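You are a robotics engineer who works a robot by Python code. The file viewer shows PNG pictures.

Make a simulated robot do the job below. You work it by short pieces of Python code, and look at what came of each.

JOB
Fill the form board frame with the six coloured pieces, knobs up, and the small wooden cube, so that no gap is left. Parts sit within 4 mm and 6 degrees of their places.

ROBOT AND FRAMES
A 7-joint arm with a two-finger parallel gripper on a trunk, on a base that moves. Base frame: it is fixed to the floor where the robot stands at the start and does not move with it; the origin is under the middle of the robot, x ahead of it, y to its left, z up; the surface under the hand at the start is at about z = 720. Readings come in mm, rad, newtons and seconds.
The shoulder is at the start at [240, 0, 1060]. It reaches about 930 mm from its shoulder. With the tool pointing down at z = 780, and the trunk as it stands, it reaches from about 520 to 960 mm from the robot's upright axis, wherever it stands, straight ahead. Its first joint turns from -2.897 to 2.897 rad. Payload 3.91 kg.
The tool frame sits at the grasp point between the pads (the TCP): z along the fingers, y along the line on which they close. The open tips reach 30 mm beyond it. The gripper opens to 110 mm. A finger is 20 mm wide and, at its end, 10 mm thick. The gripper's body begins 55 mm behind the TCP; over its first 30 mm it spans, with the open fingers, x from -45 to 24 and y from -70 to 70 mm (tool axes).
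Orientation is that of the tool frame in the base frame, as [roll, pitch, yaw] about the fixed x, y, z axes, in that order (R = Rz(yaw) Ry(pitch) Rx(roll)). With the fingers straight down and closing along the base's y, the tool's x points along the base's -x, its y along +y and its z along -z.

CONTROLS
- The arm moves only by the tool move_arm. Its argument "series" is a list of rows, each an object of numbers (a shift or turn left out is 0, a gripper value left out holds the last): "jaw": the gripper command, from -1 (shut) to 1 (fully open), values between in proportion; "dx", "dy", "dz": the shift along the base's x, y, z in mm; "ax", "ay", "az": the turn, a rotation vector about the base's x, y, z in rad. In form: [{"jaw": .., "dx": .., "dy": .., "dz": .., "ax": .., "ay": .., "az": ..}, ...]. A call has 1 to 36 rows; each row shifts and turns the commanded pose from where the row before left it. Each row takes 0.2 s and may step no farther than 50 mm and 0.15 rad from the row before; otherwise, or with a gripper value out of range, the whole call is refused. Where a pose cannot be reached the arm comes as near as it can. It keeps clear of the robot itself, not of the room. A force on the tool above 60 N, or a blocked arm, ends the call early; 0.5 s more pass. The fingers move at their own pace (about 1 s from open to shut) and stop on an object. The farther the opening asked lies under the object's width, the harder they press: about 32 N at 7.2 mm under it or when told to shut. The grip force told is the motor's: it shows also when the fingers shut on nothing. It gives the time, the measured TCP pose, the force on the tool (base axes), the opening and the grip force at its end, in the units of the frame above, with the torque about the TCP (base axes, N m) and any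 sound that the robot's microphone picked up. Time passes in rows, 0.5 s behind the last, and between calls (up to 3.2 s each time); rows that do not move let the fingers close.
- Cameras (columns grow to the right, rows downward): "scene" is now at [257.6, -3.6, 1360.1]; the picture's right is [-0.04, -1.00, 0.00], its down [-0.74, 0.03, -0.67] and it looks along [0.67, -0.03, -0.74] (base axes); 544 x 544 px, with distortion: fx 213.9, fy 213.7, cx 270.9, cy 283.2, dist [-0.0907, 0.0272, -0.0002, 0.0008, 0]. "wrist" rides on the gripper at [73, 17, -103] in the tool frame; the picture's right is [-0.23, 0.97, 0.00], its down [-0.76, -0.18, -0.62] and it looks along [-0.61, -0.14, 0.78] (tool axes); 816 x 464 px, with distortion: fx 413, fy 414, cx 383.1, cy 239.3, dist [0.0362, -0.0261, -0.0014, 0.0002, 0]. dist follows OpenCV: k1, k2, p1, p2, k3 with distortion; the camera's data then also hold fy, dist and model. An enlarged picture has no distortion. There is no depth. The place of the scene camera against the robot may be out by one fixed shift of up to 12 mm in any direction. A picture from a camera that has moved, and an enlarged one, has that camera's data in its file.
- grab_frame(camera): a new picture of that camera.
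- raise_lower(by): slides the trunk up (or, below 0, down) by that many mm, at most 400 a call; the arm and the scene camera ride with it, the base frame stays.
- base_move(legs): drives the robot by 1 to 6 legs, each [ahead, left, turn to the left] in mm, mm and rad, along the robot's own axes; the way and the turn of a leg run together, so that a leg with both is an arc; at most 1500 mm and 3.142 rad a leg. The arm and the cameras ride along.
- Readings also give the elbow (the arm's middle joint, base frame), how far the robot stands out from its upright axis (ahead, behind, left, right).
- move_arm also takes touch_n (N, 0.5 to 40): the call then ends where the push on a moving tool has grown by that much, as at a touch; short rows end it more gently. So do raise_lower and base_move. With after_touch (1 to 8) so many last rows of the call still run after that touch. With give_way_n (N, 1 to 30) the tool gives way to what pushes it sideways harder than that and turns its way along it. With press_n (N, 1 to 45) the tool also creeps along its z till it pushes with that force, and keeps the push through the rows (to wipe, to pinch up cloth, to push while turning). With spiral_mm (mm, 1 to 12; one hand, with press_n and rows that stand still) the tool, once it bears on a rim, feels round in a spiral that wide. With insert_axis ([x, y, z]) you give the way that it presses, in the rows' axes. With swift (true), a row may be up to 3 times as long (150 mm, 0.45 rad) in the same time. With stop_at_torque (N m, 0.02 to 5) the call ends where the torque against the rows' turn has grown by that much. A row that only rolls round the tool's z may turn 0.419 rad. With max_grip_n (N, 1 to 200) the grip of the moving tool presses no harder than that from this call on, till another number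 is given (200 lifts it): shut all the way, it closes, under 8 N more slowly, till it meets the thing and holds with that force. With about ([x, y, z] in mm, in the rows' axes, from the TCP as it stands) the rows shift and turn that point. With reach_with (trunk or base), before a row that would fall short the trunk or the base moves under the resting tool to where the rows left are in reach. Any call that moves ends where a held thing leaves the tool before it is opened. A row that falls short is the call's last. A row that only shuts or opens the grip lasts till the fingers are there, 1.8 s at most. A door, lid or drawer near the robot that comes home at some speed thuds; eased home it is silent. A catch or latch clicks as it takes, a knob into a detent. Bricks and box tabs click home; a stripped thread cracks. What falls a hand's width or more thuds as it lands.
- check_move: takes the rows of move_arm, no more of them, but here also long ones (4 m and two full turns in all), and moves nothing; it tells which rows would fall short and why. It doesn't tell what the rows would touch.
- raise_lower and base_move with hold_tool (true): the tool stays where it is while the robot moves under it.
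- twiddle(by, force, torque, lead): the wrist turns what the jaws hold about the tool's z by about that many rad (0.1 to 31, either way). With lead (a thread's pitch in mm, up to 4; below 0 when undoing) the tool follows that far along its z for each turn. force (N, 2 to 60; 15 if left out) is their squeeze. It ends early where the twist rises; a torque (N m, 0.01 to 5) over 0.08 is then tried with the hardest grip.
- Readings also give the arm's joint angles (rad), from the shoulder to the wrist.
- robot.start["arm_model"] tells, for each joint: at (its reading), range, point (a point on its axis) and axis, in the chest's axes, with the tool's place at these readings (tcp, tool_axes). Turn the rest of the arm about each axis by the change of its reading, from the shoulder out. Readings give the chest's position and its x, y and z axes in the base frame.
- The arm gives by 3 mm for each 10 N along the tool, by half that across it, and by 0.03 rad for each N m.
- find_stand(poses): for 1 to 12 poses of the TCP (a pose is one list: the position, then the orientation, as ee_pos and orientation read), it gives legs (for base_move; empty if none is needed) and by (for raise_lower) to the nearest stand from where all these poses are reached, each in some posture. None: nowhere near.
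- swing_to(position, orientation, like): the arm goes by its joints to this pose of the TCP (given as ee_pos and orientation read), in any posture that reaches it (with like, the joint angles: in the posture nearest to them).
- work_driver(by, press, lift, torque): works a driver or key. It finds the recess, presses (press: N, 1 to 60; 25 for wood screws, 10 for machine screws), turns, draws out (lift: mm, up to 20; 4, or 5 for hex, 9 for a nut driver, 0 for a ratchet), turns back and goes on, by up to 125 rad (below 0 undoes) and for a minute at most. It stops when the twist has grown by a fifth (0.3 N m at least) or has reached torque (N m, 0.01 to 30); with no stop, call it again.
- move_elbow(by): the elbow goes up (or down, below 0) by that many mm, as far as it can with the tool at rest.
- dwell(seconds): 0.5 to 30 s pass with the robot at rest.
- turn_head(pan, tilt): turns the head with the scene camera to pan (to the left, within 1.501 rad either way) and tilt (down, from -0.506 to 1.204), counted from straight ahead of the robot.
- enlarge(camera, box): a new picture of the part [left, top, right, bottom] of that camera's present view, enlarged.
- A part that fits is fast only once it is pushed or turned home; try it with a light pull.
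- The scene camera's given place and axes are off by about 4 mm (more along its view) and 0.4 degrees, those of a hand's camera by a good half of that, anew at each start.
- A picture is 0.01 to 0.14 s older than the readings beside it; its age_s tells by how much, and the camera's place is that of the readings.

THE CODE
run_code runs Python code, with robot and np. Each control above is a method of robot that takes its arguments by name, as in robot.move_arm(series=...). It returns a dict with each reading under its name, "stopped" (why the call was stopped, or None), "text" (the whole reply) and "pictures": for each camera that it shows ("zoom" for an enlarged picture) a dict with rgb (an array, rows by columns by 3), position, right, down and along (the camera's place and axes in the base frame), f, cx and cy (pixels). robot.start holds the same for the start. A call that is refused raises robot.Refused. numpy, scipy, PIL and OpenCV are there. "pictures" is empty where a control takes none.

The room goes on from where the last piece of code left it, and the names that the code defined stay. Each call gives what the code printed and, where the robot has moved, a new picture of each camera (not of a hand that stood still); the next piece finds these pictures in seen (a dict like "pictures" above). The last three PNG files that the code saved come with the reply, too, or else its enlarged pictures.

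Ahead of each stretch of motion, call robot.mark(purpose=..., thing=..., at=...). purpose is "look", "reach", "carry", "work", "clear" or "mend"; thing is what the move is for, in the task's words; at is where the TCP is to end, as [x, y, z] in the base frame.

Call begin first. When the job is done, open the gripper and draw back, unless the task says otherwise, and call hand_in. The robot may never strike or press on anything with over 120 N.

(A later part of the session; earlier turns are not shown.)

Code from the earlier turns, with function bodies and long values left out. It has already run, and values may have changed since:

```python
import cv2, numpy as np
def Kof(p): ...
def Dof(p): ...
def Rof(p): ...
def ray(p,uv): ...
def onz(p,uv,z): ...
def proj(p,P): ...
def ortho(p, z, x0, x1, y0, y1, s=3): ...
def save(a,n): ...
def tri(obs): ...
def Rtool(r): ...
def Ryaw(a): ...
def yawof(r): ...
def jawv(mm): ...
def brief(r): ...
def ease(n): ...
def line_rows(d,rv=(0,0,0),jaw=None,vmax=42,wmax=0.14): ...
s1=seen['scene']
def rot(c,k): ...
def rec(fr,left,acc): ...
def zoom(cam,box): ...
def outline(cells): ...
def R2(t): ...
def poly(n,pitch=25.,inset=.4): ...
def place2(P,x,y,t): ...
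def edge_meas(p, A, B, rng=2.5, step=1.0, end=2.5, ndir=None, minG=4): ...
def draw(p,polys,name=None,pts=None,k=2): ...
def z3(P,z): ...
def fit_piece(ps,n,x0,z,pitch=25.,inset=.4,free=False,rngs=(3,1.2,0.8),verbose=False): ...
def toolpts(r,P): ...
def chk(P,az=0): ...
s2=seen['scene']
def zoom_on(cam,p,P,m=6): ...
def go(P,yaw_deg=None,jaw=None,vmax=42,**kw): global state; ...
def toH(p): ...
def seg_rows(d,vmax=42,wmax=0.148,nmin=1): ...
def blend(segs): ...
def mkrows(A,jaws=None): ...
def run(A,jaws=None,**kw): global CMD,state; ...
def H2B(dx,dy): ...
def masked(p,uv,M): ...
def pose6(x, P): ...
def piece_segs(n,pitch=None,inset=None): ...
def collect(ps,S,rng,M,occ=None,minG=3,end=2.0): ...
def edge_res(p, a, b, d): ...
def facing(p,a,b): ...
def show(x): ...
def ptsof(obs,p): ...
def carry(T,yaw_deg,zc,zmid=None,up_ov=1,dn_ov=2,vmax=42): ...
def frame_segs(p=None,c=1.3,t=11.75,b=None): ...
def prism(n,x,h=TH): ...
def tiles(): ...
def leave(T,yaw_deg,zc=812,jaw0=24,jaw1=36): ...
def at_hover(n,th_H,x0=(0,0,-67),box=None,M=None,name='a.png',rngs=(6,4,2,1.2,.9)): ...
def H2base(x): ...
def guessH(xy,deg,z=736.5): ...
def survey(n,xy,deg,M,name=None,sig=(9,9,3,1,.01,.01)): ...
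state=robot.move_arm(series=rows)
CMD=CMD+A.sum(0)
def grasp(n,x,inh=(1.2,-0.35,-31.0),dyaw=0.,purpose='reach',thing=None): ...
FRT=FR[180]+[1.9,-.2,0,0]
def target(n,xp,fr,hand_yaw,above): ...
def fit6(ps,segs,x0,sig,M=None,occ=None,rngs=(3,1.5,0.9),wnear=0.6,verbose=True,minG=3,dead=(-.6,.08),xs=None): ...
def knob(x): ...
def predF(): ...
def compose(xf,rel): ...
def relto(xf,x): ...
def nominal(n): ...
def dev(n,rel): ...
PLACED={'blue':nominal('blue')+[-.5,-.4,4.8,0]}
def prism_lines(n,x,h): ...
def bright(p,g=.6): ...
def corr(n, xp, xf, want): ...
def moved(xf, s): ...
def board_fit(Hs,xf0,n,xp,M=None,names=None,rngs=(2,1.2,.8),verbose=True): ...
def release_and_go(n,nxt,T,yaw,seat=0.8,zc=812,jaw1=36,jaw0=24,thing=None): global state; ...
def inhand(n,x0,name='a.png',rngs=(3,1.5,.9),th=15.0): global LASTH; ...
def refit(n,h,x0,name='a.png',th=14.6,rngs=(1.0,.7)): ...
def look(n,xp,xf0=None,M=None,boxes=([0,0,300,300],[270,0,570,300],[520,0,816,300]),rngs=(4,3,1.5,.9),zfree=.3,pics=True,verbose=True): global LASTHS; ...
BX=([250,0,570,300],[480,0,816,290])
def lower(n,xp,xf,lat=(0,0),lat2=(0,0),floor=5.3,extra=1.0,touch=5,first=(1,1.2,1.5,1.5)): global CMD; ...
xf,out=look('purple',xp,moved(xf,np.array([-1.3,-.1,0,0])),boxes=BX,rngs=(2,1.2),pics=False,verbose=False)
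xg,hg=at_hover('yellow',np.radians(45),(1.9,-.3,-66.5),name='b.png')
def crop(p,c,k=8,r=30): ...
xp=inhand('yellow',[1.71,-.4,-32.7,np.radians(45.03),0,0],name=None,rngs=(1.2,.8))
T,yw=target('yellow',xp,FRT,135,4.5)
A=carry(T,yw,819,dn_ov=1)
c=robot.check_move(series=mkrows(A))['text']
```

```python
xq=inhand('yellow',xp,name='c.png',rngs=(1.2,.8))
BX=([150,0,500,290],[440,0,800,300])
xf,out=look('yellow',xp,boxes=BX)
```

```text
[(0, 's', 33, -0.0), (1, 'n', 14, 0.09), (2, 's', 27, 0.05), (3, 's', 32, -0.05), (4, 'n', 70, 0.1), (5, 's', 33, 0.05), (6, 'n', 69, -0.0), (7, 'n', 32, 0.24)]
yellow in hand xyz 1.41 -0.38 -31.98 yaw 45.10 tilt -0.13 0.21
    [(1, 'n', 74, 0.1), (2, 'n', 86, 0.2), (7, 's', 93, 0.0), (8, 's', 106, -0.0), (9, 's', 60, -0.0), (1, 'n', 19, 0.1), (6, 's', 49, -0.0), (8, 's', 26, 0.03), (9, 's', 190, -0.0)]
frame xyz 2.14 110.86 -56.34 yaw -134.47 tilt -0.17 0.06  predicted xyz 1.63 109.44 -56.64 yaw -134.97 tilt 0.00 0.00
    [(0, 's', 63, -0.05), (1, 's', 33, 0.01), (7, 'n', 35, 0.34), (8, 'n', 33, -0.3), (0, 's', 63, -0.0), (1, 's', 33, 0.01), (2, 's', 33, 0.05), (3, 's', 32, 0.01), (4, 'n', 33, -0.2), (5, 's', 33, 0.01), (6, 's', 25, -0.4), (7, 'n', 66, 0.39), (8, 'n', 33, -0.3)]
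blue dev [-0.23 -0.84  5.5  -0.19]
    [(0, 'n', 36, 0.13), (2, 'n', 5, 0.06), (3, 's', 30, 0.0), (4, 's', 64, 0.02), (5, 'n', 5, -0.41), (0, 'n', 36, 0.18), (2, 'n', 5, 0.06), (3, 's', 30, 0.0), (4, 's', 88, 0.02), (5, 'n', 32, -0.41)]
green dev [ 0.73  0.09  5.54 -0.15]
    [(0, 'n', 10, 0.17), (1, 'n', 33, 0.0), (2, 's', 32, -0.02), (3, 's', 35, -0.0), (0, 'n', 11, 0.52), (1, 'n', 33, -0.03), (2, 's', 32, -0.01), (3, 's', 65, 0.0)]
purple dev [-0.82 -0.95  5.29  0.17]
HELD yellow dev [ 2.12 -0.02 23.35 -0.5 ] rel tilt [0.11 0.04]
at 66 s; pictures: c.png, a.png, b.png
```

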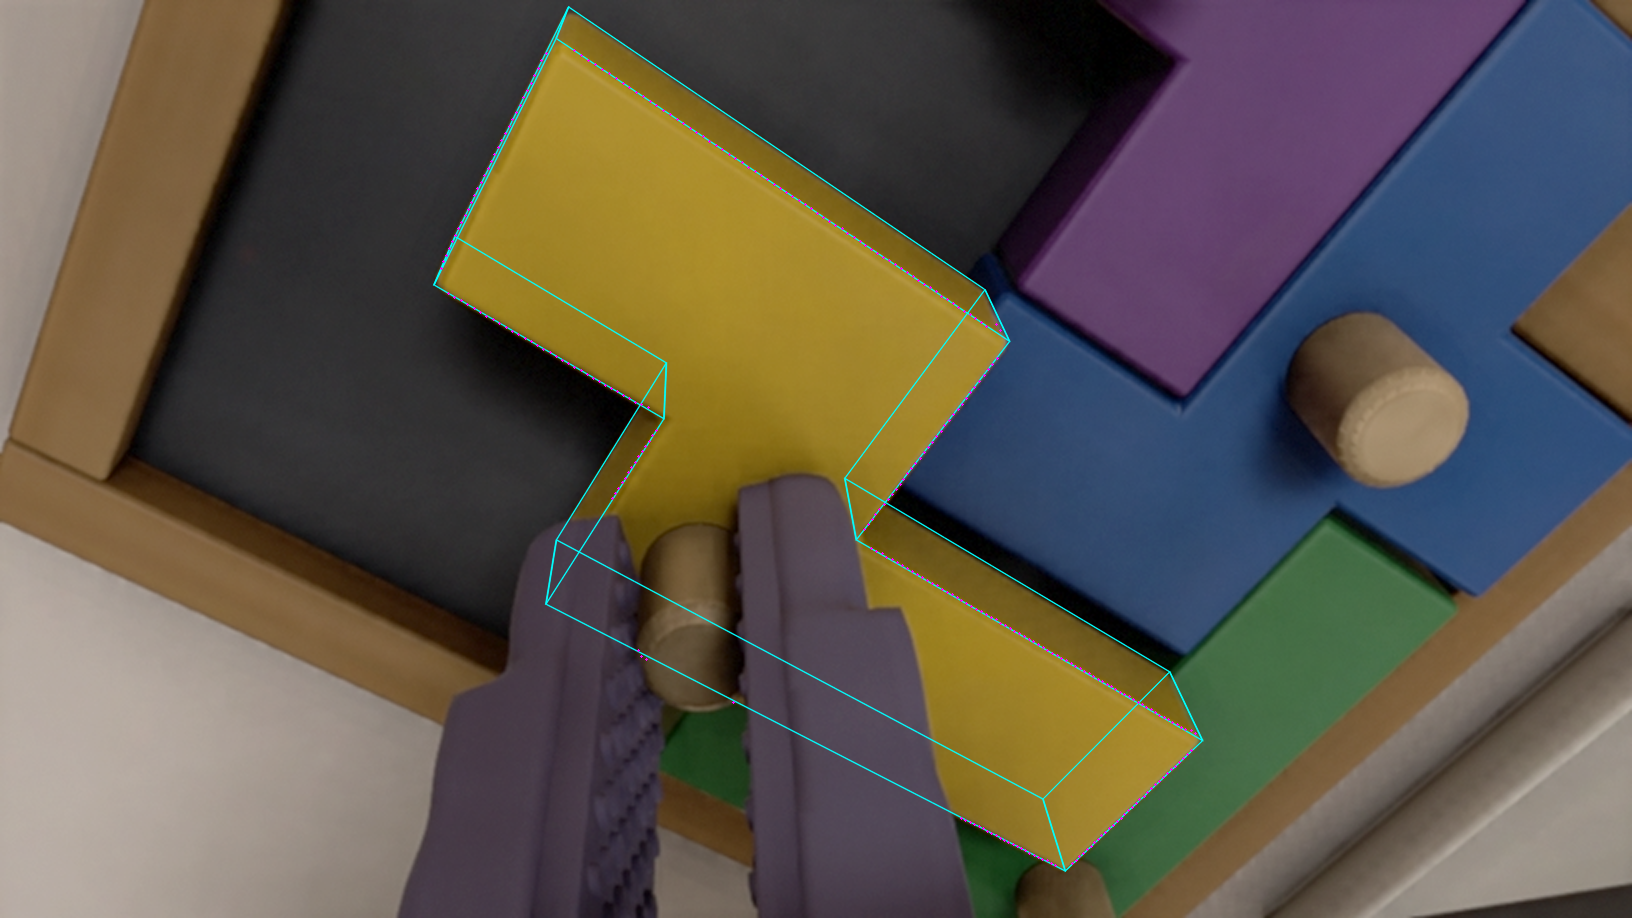

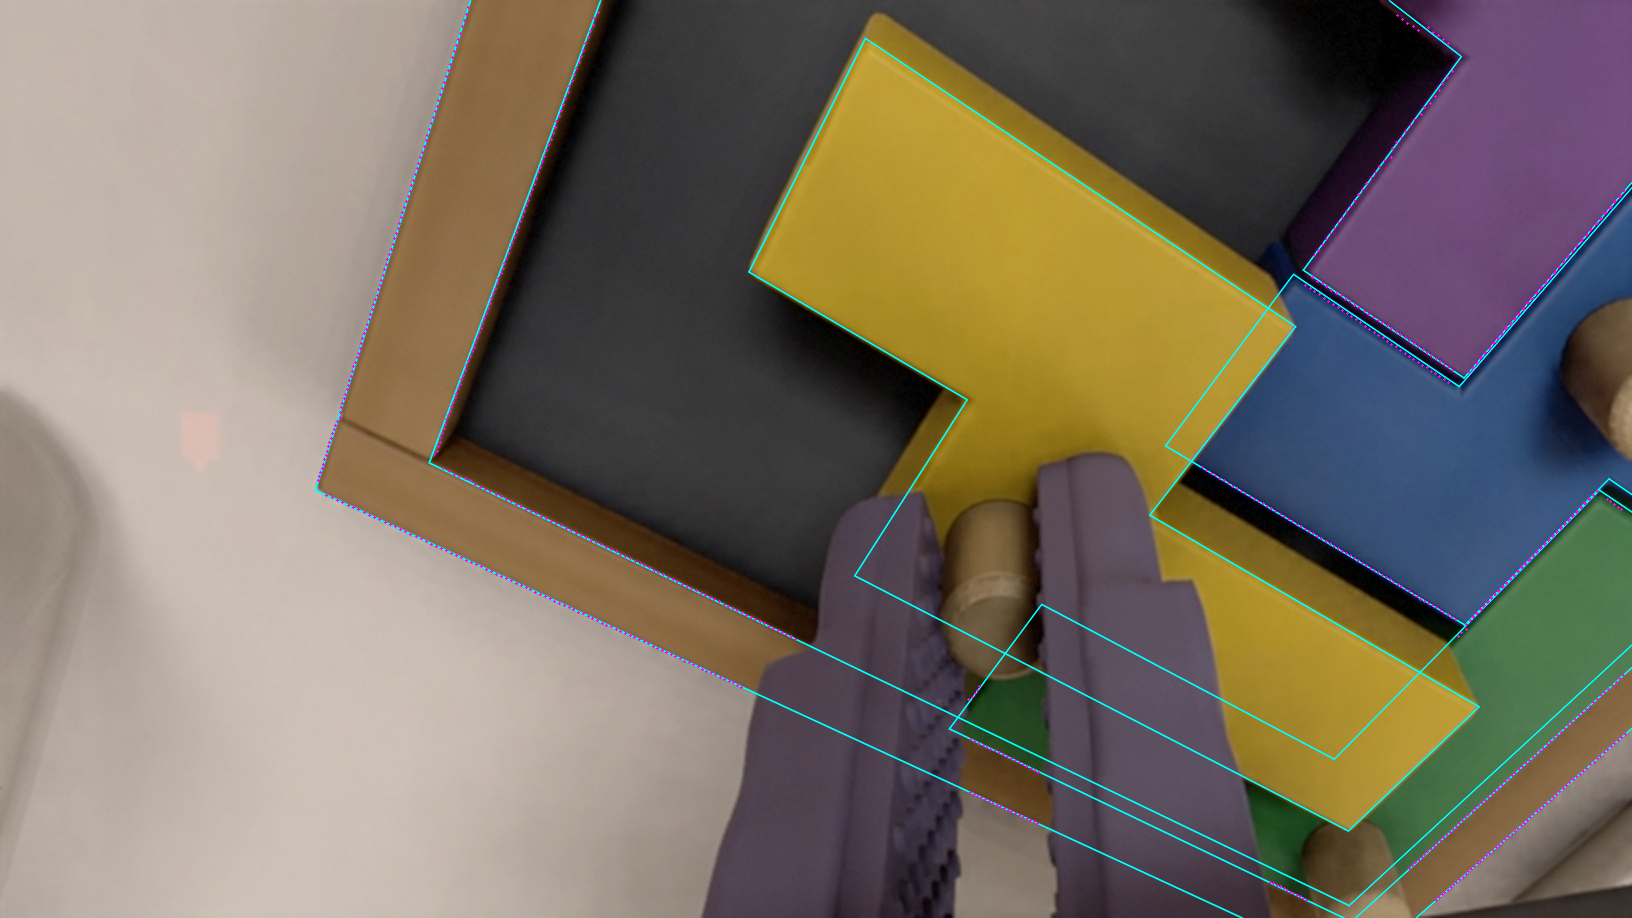

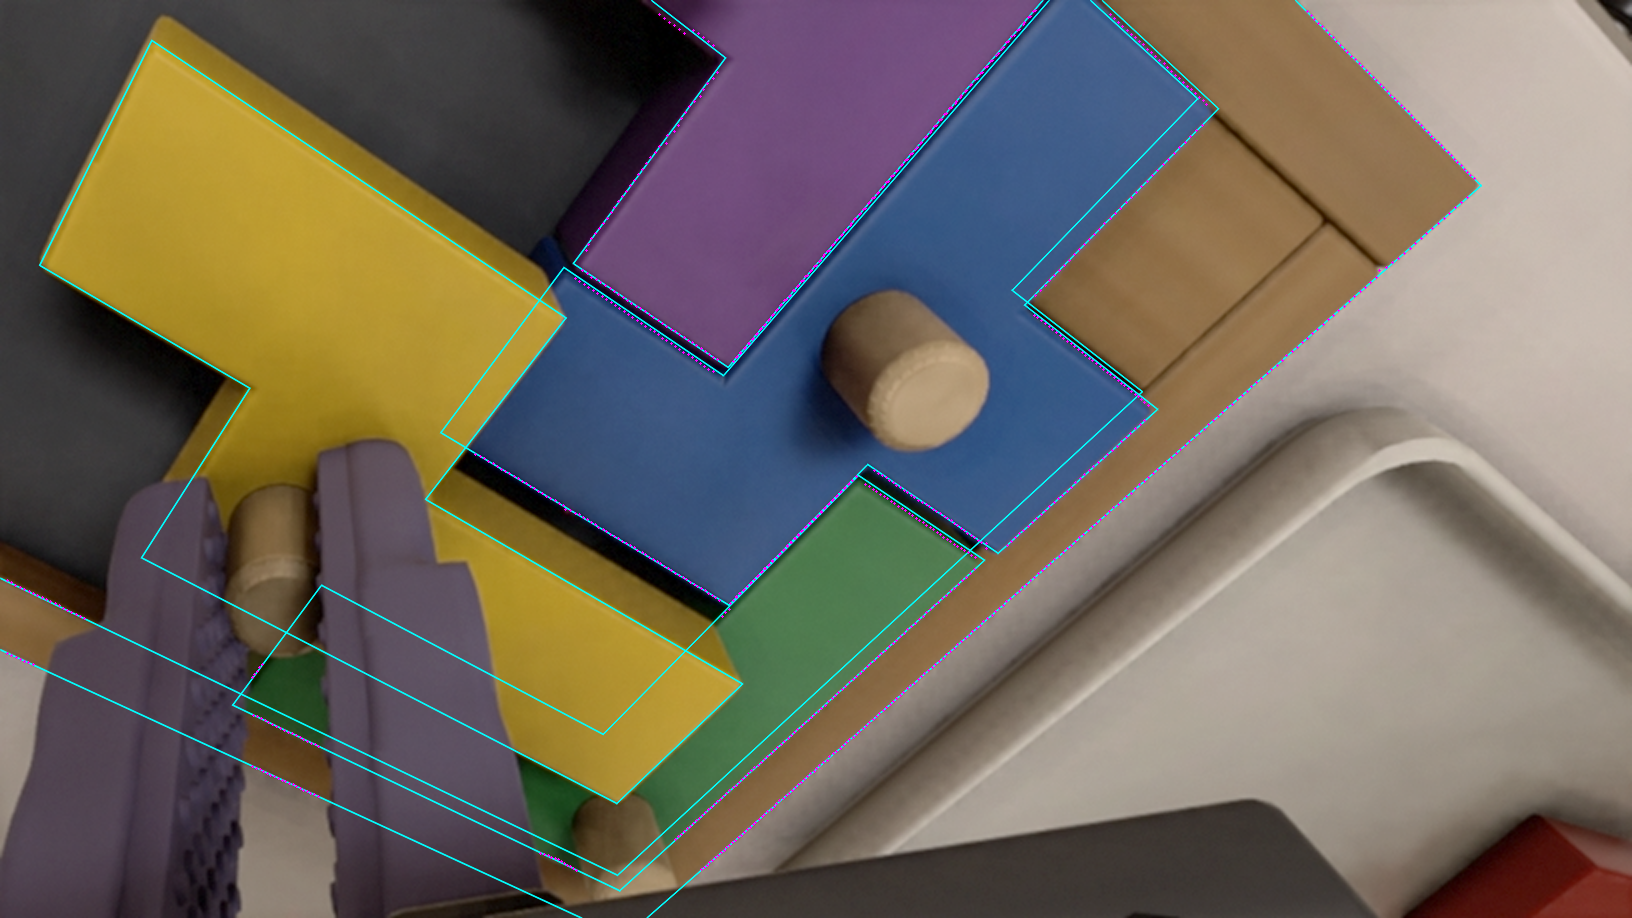

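```python
PLACED.update(out)
xp=(xp+xq)/2
s,dv=corr('yellow',xp,xf,(1.4,-.45,0)); s[2]=-1.2
robot.mark(purpose='carry',thing='yellow piece',at=(CMD[:3]+s[:3]+[0,0,-17]).tolist())
run([s*.6,s*.4])
xf,out=look('yellow',xp,moved(xf,s),boxes=BX,rngs=(2,1.2),pics=False,verbose=False)
dv=dev('yellow',relto(xf,xp))
if dv[0]>0.3 and abs(dv[1]+.45)+abs(dv[3])*.9<1.0:
    xf0,c0=lower('yellow',xp,xf,floor=5.2)
    xf,out=look('yellow',xp,xf0,boxes=BX,rngs=(3,2,1.2),pics=False,verbose=False)
```

```text
dev [ 2.2  -0.14 23.69 -0.46] step [-0.79 -0.32] 0.46
t 66.6 pos [946.0, -47.4, 793.2] yaw 135.08 deg ori [3.137, -0.002, -0.784] F [0.6, 0.5, 0.1] T [0.0, 0.01, -0.02] gap 11.5 grip 32.2 stop None
   q [0.41, 1.456, -1.604, 1.339, 1.464, -1.515, -1.417] elbow [705.6, -315.1, 1025.6] base [125.2, -212.4, 0.009] trunk [-582.0, 100.0]
   CMD [945.03 -48.79 793.38] 135.44 rows 2
   ["joints allow a turn about the tool's z of: [4.712, -1.571]"]
frame xyz 2.29 110.31 -54.93 yaw -134.97 tilt -0.15 0.05  predicted xyz 2.71 110.07 -55.14 yaw -134.93 tilt -0.17 0.06
blue dev [-0.47 -0.73  5.2  -0.23]
green dev [ 0.78  0.05  5.59 -0.16]
purple dev [-0.83 -0.97  5.28  0.16]
HELD yellow dev [ 1.21  0.06 22.33  0.04] rel tilt [0.05 0.1 ]
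t 69.4 pos [947.0, -48.2, 776.7] yaw 135.08 deg ori [3.137, -0.002, -0.784] F [0.2, -0.7, 5.4] T [0.06, 0.07, -0.01] gap 11.5 grip 32.6 stop None
   q [0.408, 1.435, -1.628, 1.328, 1.452, -1.487, -1.419] elbow [706.7, -312.8, 1014.9] base [125.2, -212.4, 0.009] trunk [-582.0, 100.0]
   CMD [945.03 -48.79 775.26] 135.44 rows 13
   ["joints allow a turn about the tool's z of: [4.712, -1.571]"]
frame xyz 1.83 109.49 -37.66 yaw -134.92 tilt -0.14 0.11  predicted xyz 2.29 110.31 -37.80 yaw -134.97 tilt -0.15 0.05
blue dev [-0.3  -0.56  5.38 -0.07]
green dev [ 0.66 -0.    5.54 -0.06]
purple dev [-0.85 -0.92  5.29  0.13]
HELD yellow dev [ 0.33 -0.29  5.08 -0.01] rel tilt [0.04 0.04]
at 69 s; pictures: scene, wrist, a.png
```

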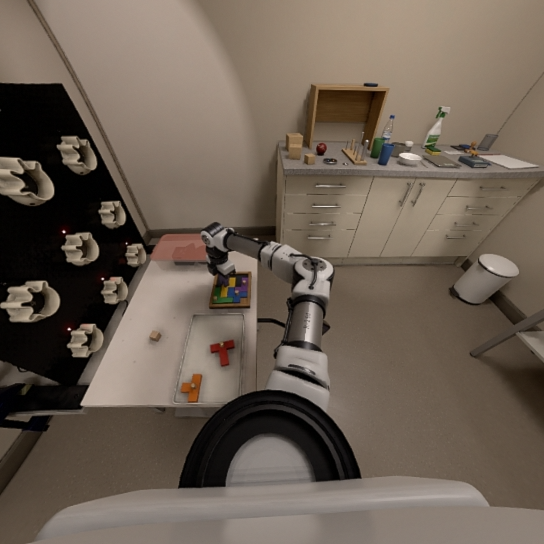

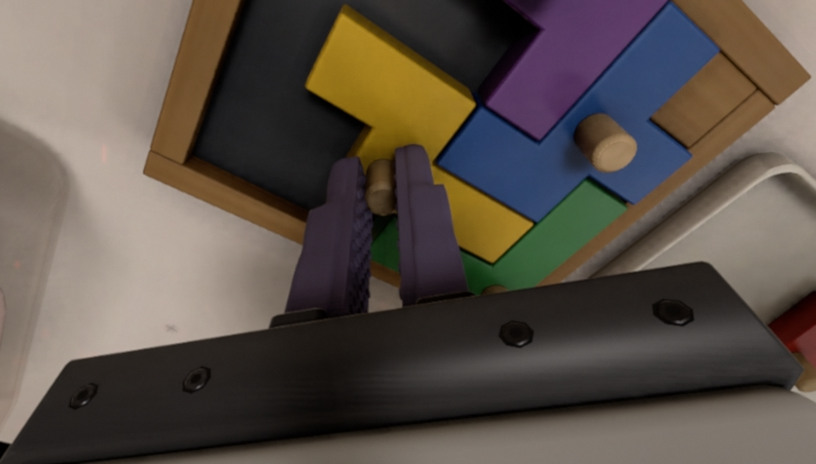

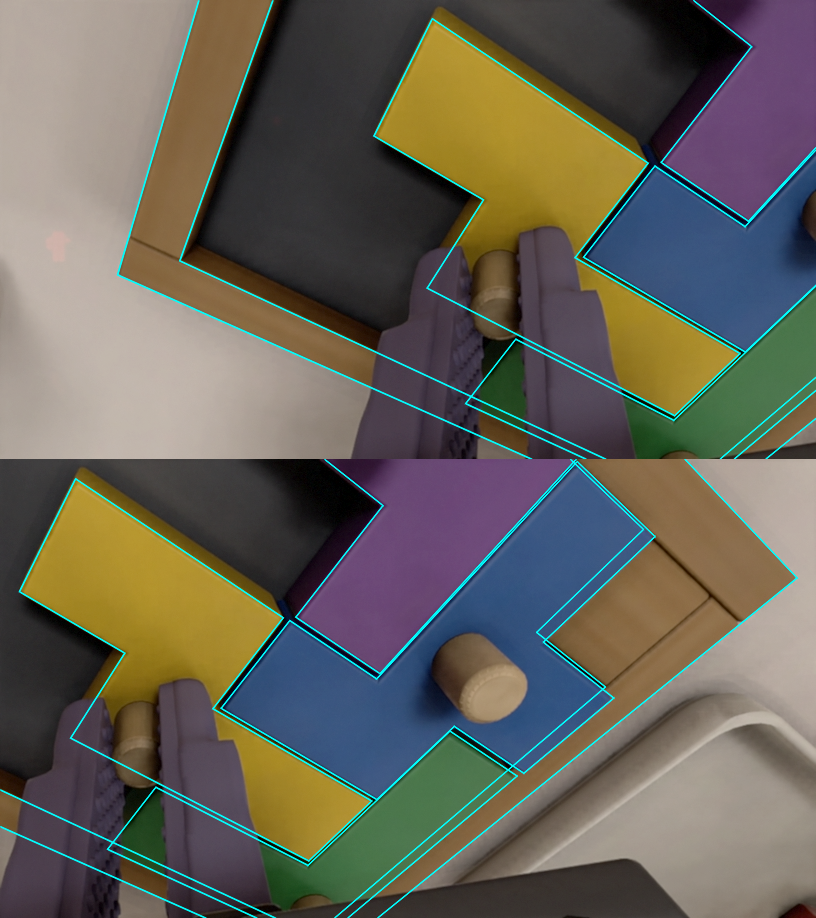

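```python
PLACED.update(out)
s=np.array([-1.2,0,1.2,0]); run([s])
xf,out=look('yellow',xp,moved(xf,s*[1,1,0,1]),boxes=BX,rngs=(2,1.2),pics=False,verbose=False)
PLACED.update(out); PLACED['yellow']=relto(xf,xp); PLACED['yellow'][2]=5.3
release_and_go('yellow piece','red piece',[688.5,-65,803],103.9,seat=0)
xg,hg=at_hover('red',np.radians(-90),(1.9,-.3,-66.5),name='b.png')
```

```text
t 69.9 pos [943.5, -48.0, 775.7] yaw 135.08 deg ori [3.137, -0.002, -0.784] F [-0.1, 1.0, 0.5] T [0.02, 0.0, 0.01] gap 11.5 grip 32.1 stop None
   q [0.41, 1.435, -1.628, 1.335, 1.45, -1.487, -1.415] elbow [704.7, -316.6, 1017.8] base [125.2, -212.4, 0.009] trunk [-582.0, 100.0]
   CMD [943.83 -48.79 776.46] 135.44 rows 1
   ["joints allow a turn about the tool's z of: [4.712, -1.571]"]
frame xyz 0.96 108.76 -37.71 yaw -134.93 tilt -0.14 0.08  predicted xyz 0.97 108.64 -37.66 yaw -134.92 tilt -0.14 0.11
blue dev [-0.41 -0.57  5.27 -0.03]
green dev [ 0.27  0.03  5.61 -0.18]
purple dev [-0.86 -0.94  5.28  0.14]
HELD yellow dev [-0.81 -0.18  5.13 -0.01] rel tilt [0.05 0.07]
t 70.7 pos [944.5, -47.6, 776.6] yaw 134.97 deg ori [3.137, -0.002, -0.786] F [0.3, 0.5, -0.1] T [0.0, 0.0, 0.01] gap 24.5 grip 0.2 stop None
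   q [0.41, 1.433, -1.628, 1.333, 1.449, -1.487, -1.415] elbow [704.7, -316.6, 1017.8] base [125.2, -212.4, 0.009] trunk [-582.0, 100.0]
   CMD [943.83 -48.79 776.46] 135.44 rows 1
   ['mean force: [0.19, 0.07, 1.23]', "joints allow a turn about the tool's z of: [4.712, -1.571]"]
9 every row is in reach
t 72.9 pos [689.2, -65.7, 804.7] yaw 103.40 deg ori [-3.138, -0.002, -1.337] F [-0.7, -0.2, 0.6] T [0.01, 0.0, 0.01] gap 36.5 grip 0.1 stop None
   q [0.756, 1.419, -1.672, 2.299, 1.389, -1.599, -0.25] elbow [650.6, -425.5, 1005.3] base [125.2, -212.4, 0.009] trunk [-575.0, 107.0]
   CMD [688.5 -65.  803. ] 103.90 rows 9
   ["joints allow a turn about the tool's z of: [3.316, -2.793]"]
    [(0, 'n', 70, -0.3), (1, 'n', 33, 0.55), (2, 'n', 32, -0.4), (3, 's', 106, 0.0), (4, 's', 32, 0.0), (5, 'n', 33, 0.1), (6, 's', 45, 0.0), (7, 's', 32, 0.0)]
red xyz 3.13 0.63 -67.72 yaw -89.69 tilt 0.04 0.05
at 73 s; pictures: scene, wrist, a.png, b.png
```

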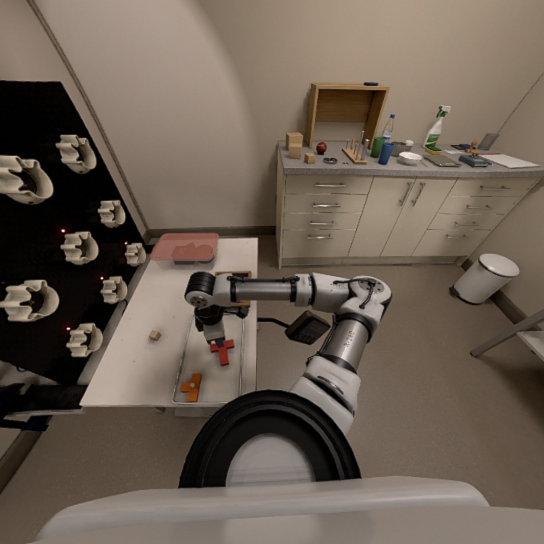

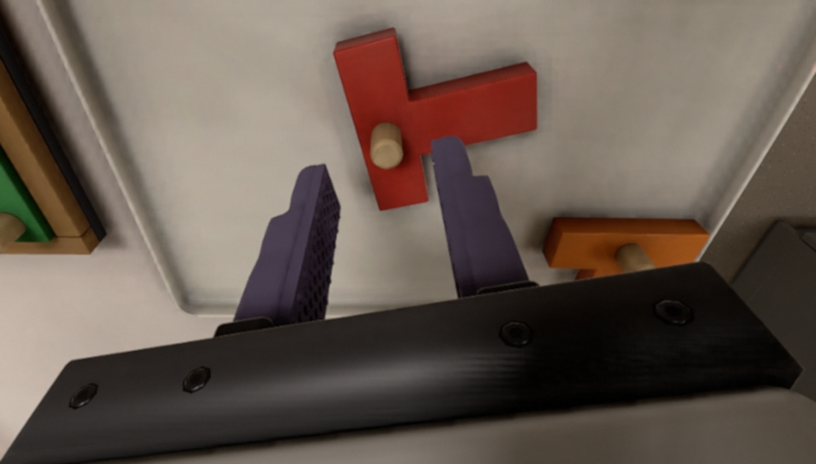

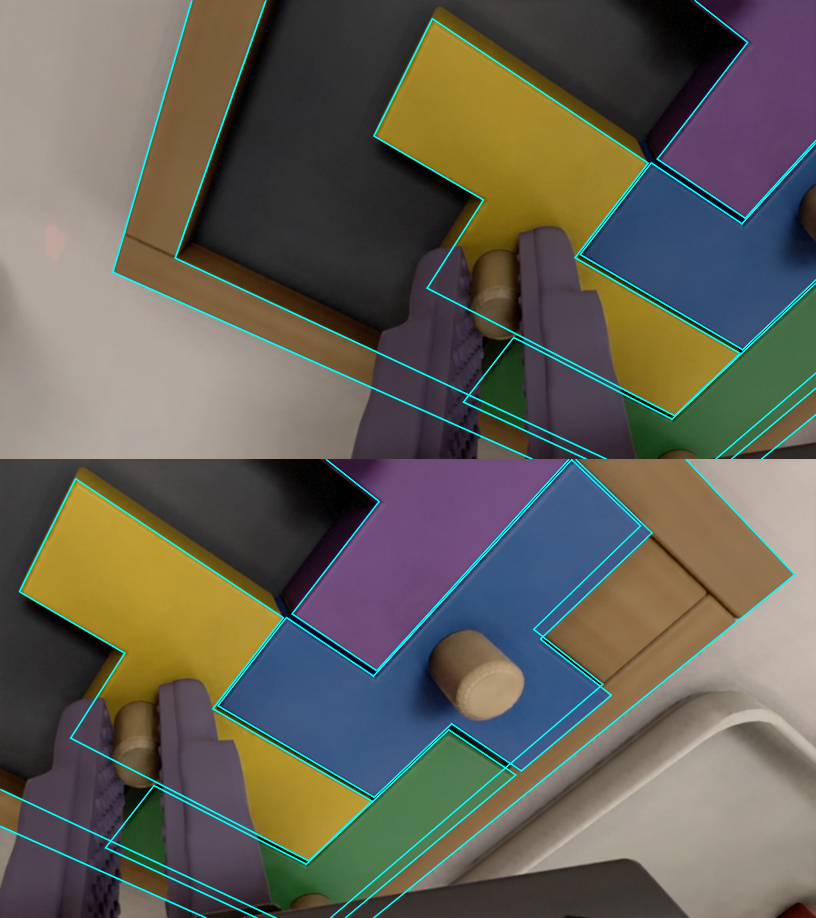

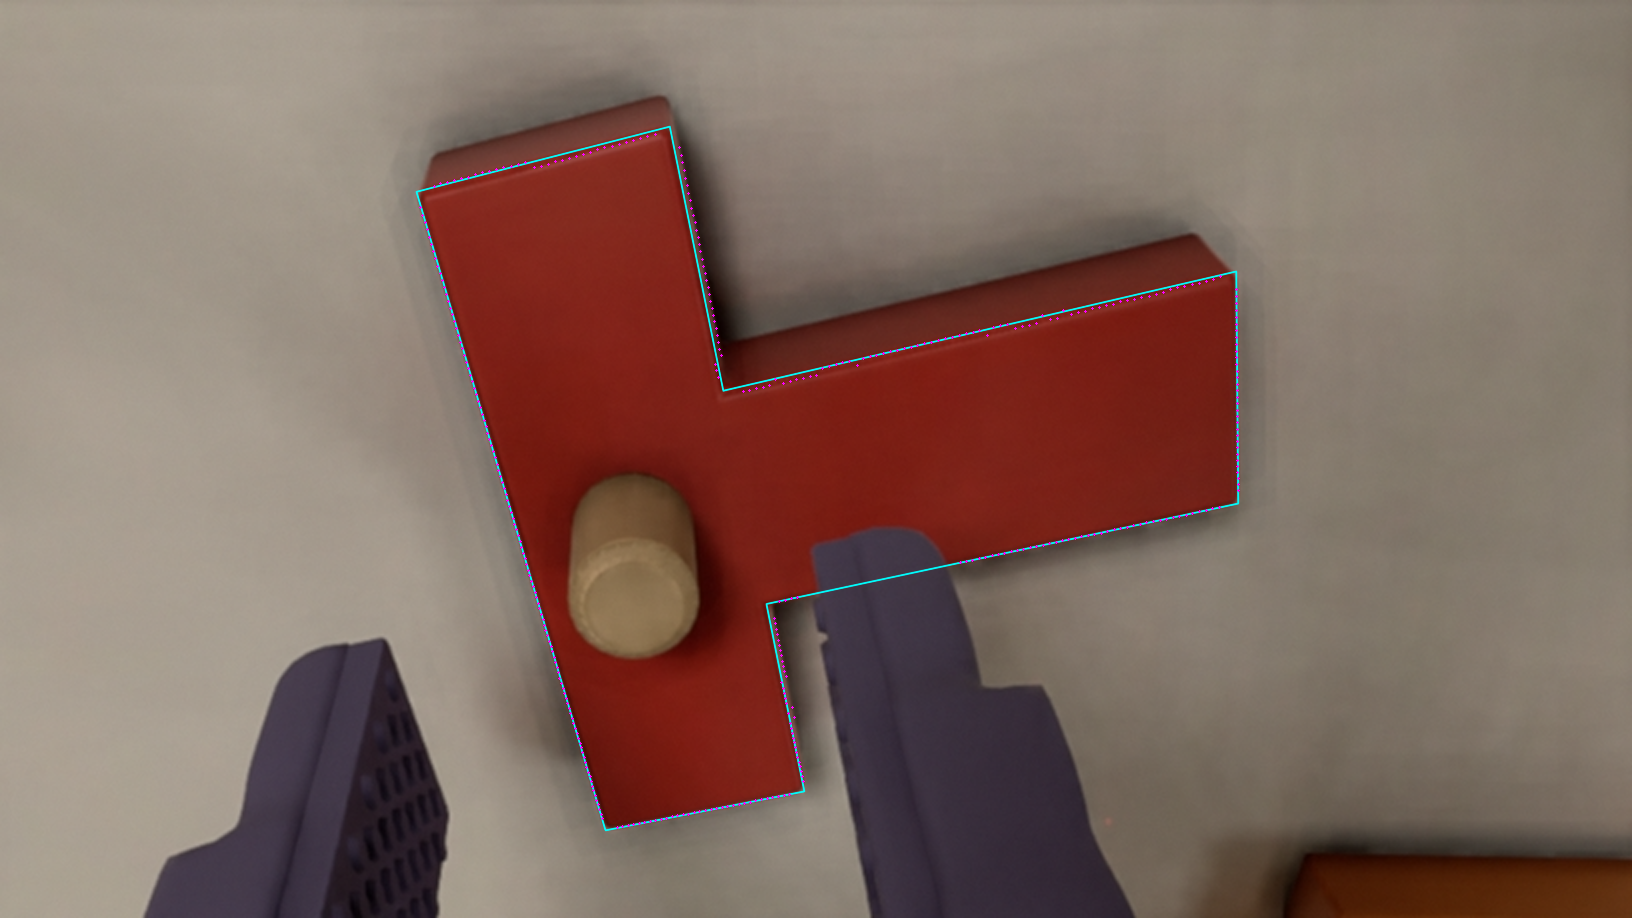

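```python
xp=grasp('red',xg,inh=(1.5,-.35,-32.8))
T,yw=target('red',xp,FRT,90,4.5); T[0]-=1.0; print(T,yw)
A=carry(T,yw,821,dn_ov=1,vmax=36)
c=robot.check_move(series=mkrows(A))['text']; print(len(A),c)
if c.startswith('every') and abs(xp[2]+33)<1.5 and 11<state['finger_gap']<12.5:
    robot.mark(purpose='carry',thing='red piece',at=T); run(A)
```

```text
t 74.8 pos [688.5, -63.1, 768.4] yaw 103.51 deg ori [-3.14, -0.002, -1.335] F [-0.8, -0.3, 0.5] T [0.03, -0.03, 0.0] gap 11.9 grip 32.4 stop None
   q [0.754, 1.374, -1.756, 2.272, 1.302, -1.56, -0.258] elbow [646.7, -421.0, 986.4] base [125.2, -212.4, 0.009] trunk [-579.0, 103.0]
   CMD [687.16 -63.65 768.08] 103.90 rows 5
   ["joints allow a turn about the tool's z of: [3.316, -2.793]"]
    [(0, 'n', 70, -0.01), (1, 'n', 33, 0.66), (2, 'n', 32, -0.46), (3, 's', 40, 0.04), (4, 's', 11, -0.01), (6, 's', 56, 0.01), (7, 's', 32, -0.0)]
red in hand xyz 0.79 -0.38 -31.74 yaw -89.75 tilt 0.01 0.03
[996.7842846747265, -99.12806234007274, 793.676082625277] 89.75591649978338
16 every row is in reach
t 78.5 pos [997.0, -98.0, 793.1] yaw 89.30 deg ori [-3.141, 0.002, -1.583] F [-0.1, -0.4, -0.6] T [0.02, -0.02, -0.01] gap 11.9 grip 32.1 stop None
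   q [0.401, 1.433, -1.545, 1.124, 1.436, -1.534, -0.826] elbow [707.9, -314.9, 1017.6] base [125.2, -212.4, 0.009] trunk [-579.0, 103.0]
   CMD [996.78 -99.13 793.68] 89.76 rows 16
   ["joints allow a turn about the tool's z of: [3.84, -2.094]"]
at 78 s; pictures: scene, wrist, a.png
```

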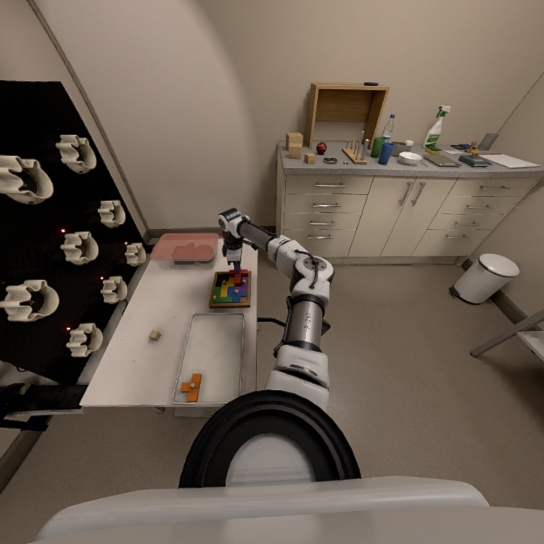

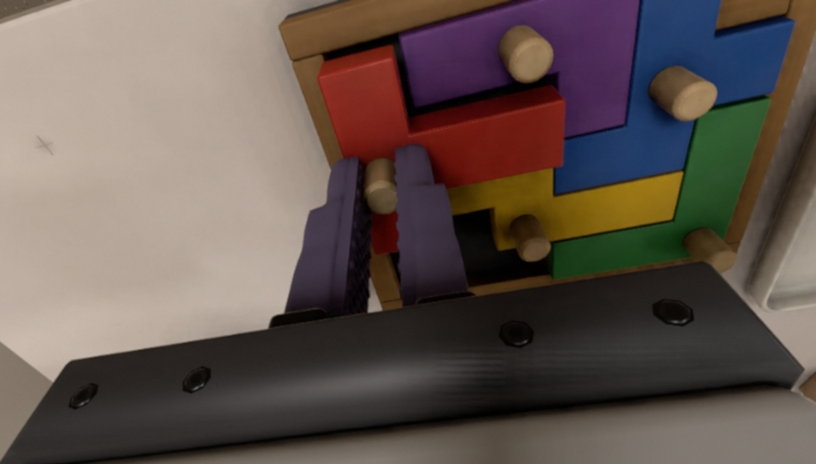

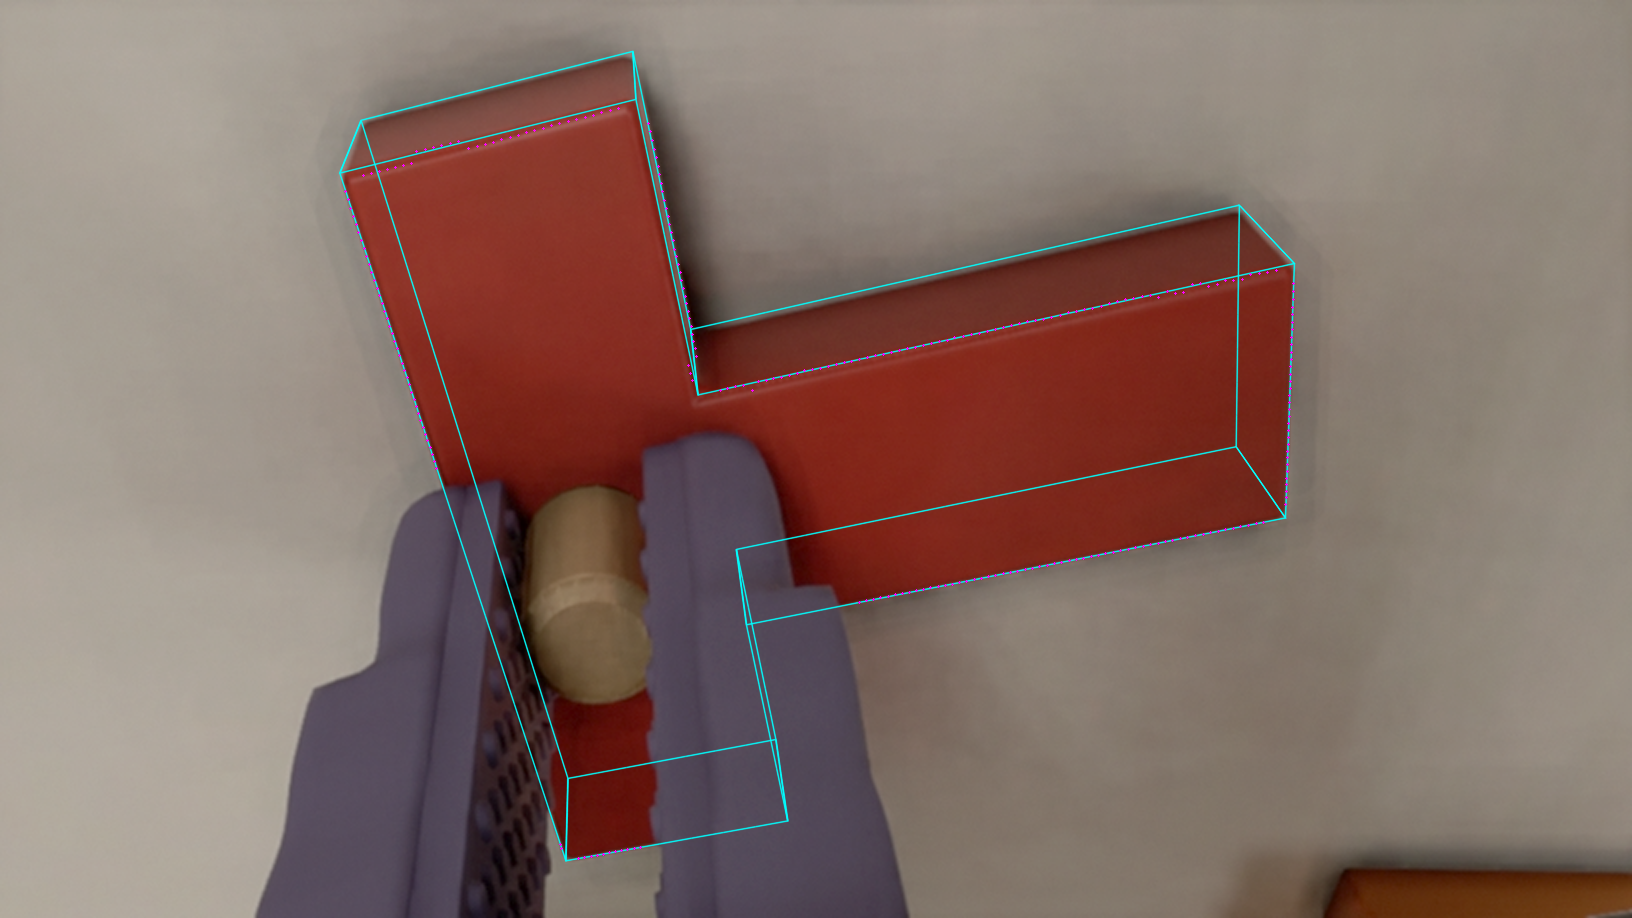

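```python
xq=inhand('red',xp,name='c.png',rngs=(1.2,.8))
BX=([265,0,600,315],[500,0,816,290])
xf,out=look('red',xp,boxes=BX)
```

```text
[(0, 'n', 70, 0.05), (1, 'n', 33, 0.6), (2, 'n', 32, -0.55), (3, 's', 41, -0.0), (4, 's', 11, -0.1), (6, 's', 56, -0.0), (7, 's', 32, -0.0)]
red in hand xyz 0.78 -0.33 -31.66 yaw -89.73 tilt 0.05 0.05
    [(1, 'n', 57, 0.02), (2, 'n', 32, 0.21), (3, 's', 36, -0.0), (6, 's', 104, 0.0), (1, 'n', 57, -0.03), (2, 'n', 32, 0.21), (3, 's', 36, -0.0), (6, 's', 39, -0.0), (8, 's', 152, -0.0)]
frame xyz -27.26 129.74 -53.75 yaw -89.18 tilt -0.09 0.25  predicted xyz -25.68 128.01 -55.74 yaw -89.75 tilt 0.00 0.00
    [(0, 's', 69, -0.0), (1, 's', 26, 0.05), (7, 'n', 60, 0.44), (8, 'n', 29, -0.1), (9, 'n', 15, 0.3), (0, 's', 69, -0.0), (1, 's', 26, 0.05), (2, 's', 23, 0.05), (3, 's', 32, 0.0), (4, 'n', 33, -0.0), (5, 's', 15, 0.01), (7, 'n', 60, 0.44), (8, 'n', 29, -0.1), (9, 'n', 15, 0.35)]
blue dev [-0.29 -0.64  5.39 -0.17]
    [(0, 'n', 65, 0.37), (1, 'n', 70, -0.3), (2, 'n', 22, -0.41), (3, 's', 86, 0.0), (0, 'n', 65, 0.37), (1, 'n', 70, -0.26), (2, 'n', 23, -0.41), (3, 's', 87, 0.0), (4, 's', 96, 0.03), (5, 'n', 25, -0.42)]
green dev [ 0.08 -0.14  5.65 -0.2 ]
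    [(0, 's', 52, -0.0), (1, 'n', 5, -0.19), (2, 's', 28, 0.05), (3, 's', 59, -0.06), (4, 'n', 55, -0.14), (5, 's', 32, -0.37), (0, 's', 53, -0.05), (1, 'n', 5, -0.39), (2, 's', 28, 0.05), (3, 's', 60, -0.06), (4, 'n', 58, -0.14), (5, 's', 32, -0.42)]
purple dev [-0.98 -0.84  5.   -0.13]
    [(0, 's', 22, 0.0), (1, 'n', 33, -0.1), (2, 's', 81, 0.0), (3, 's', 32, 0.0), (4, 'n', 70, 0.05), (5, 's', 17, 0.0), (0, 's', 22, -0.02), (1, 'n', 33, -0.15), (2, 's', 81, 0.0), (3, 's', 32, 0.0), (4, 'n', 70, 0.1), (5, 's', 18, 0.05)]
yellow dev [-0.7  -0.32  5.34 -0.12]
HELD red dev [ 1.03  0.18 21.94 -0.57] rel tilt [ 0.09 -0.22]
at 78 s; pictures: c.png, a.png, b.png
```

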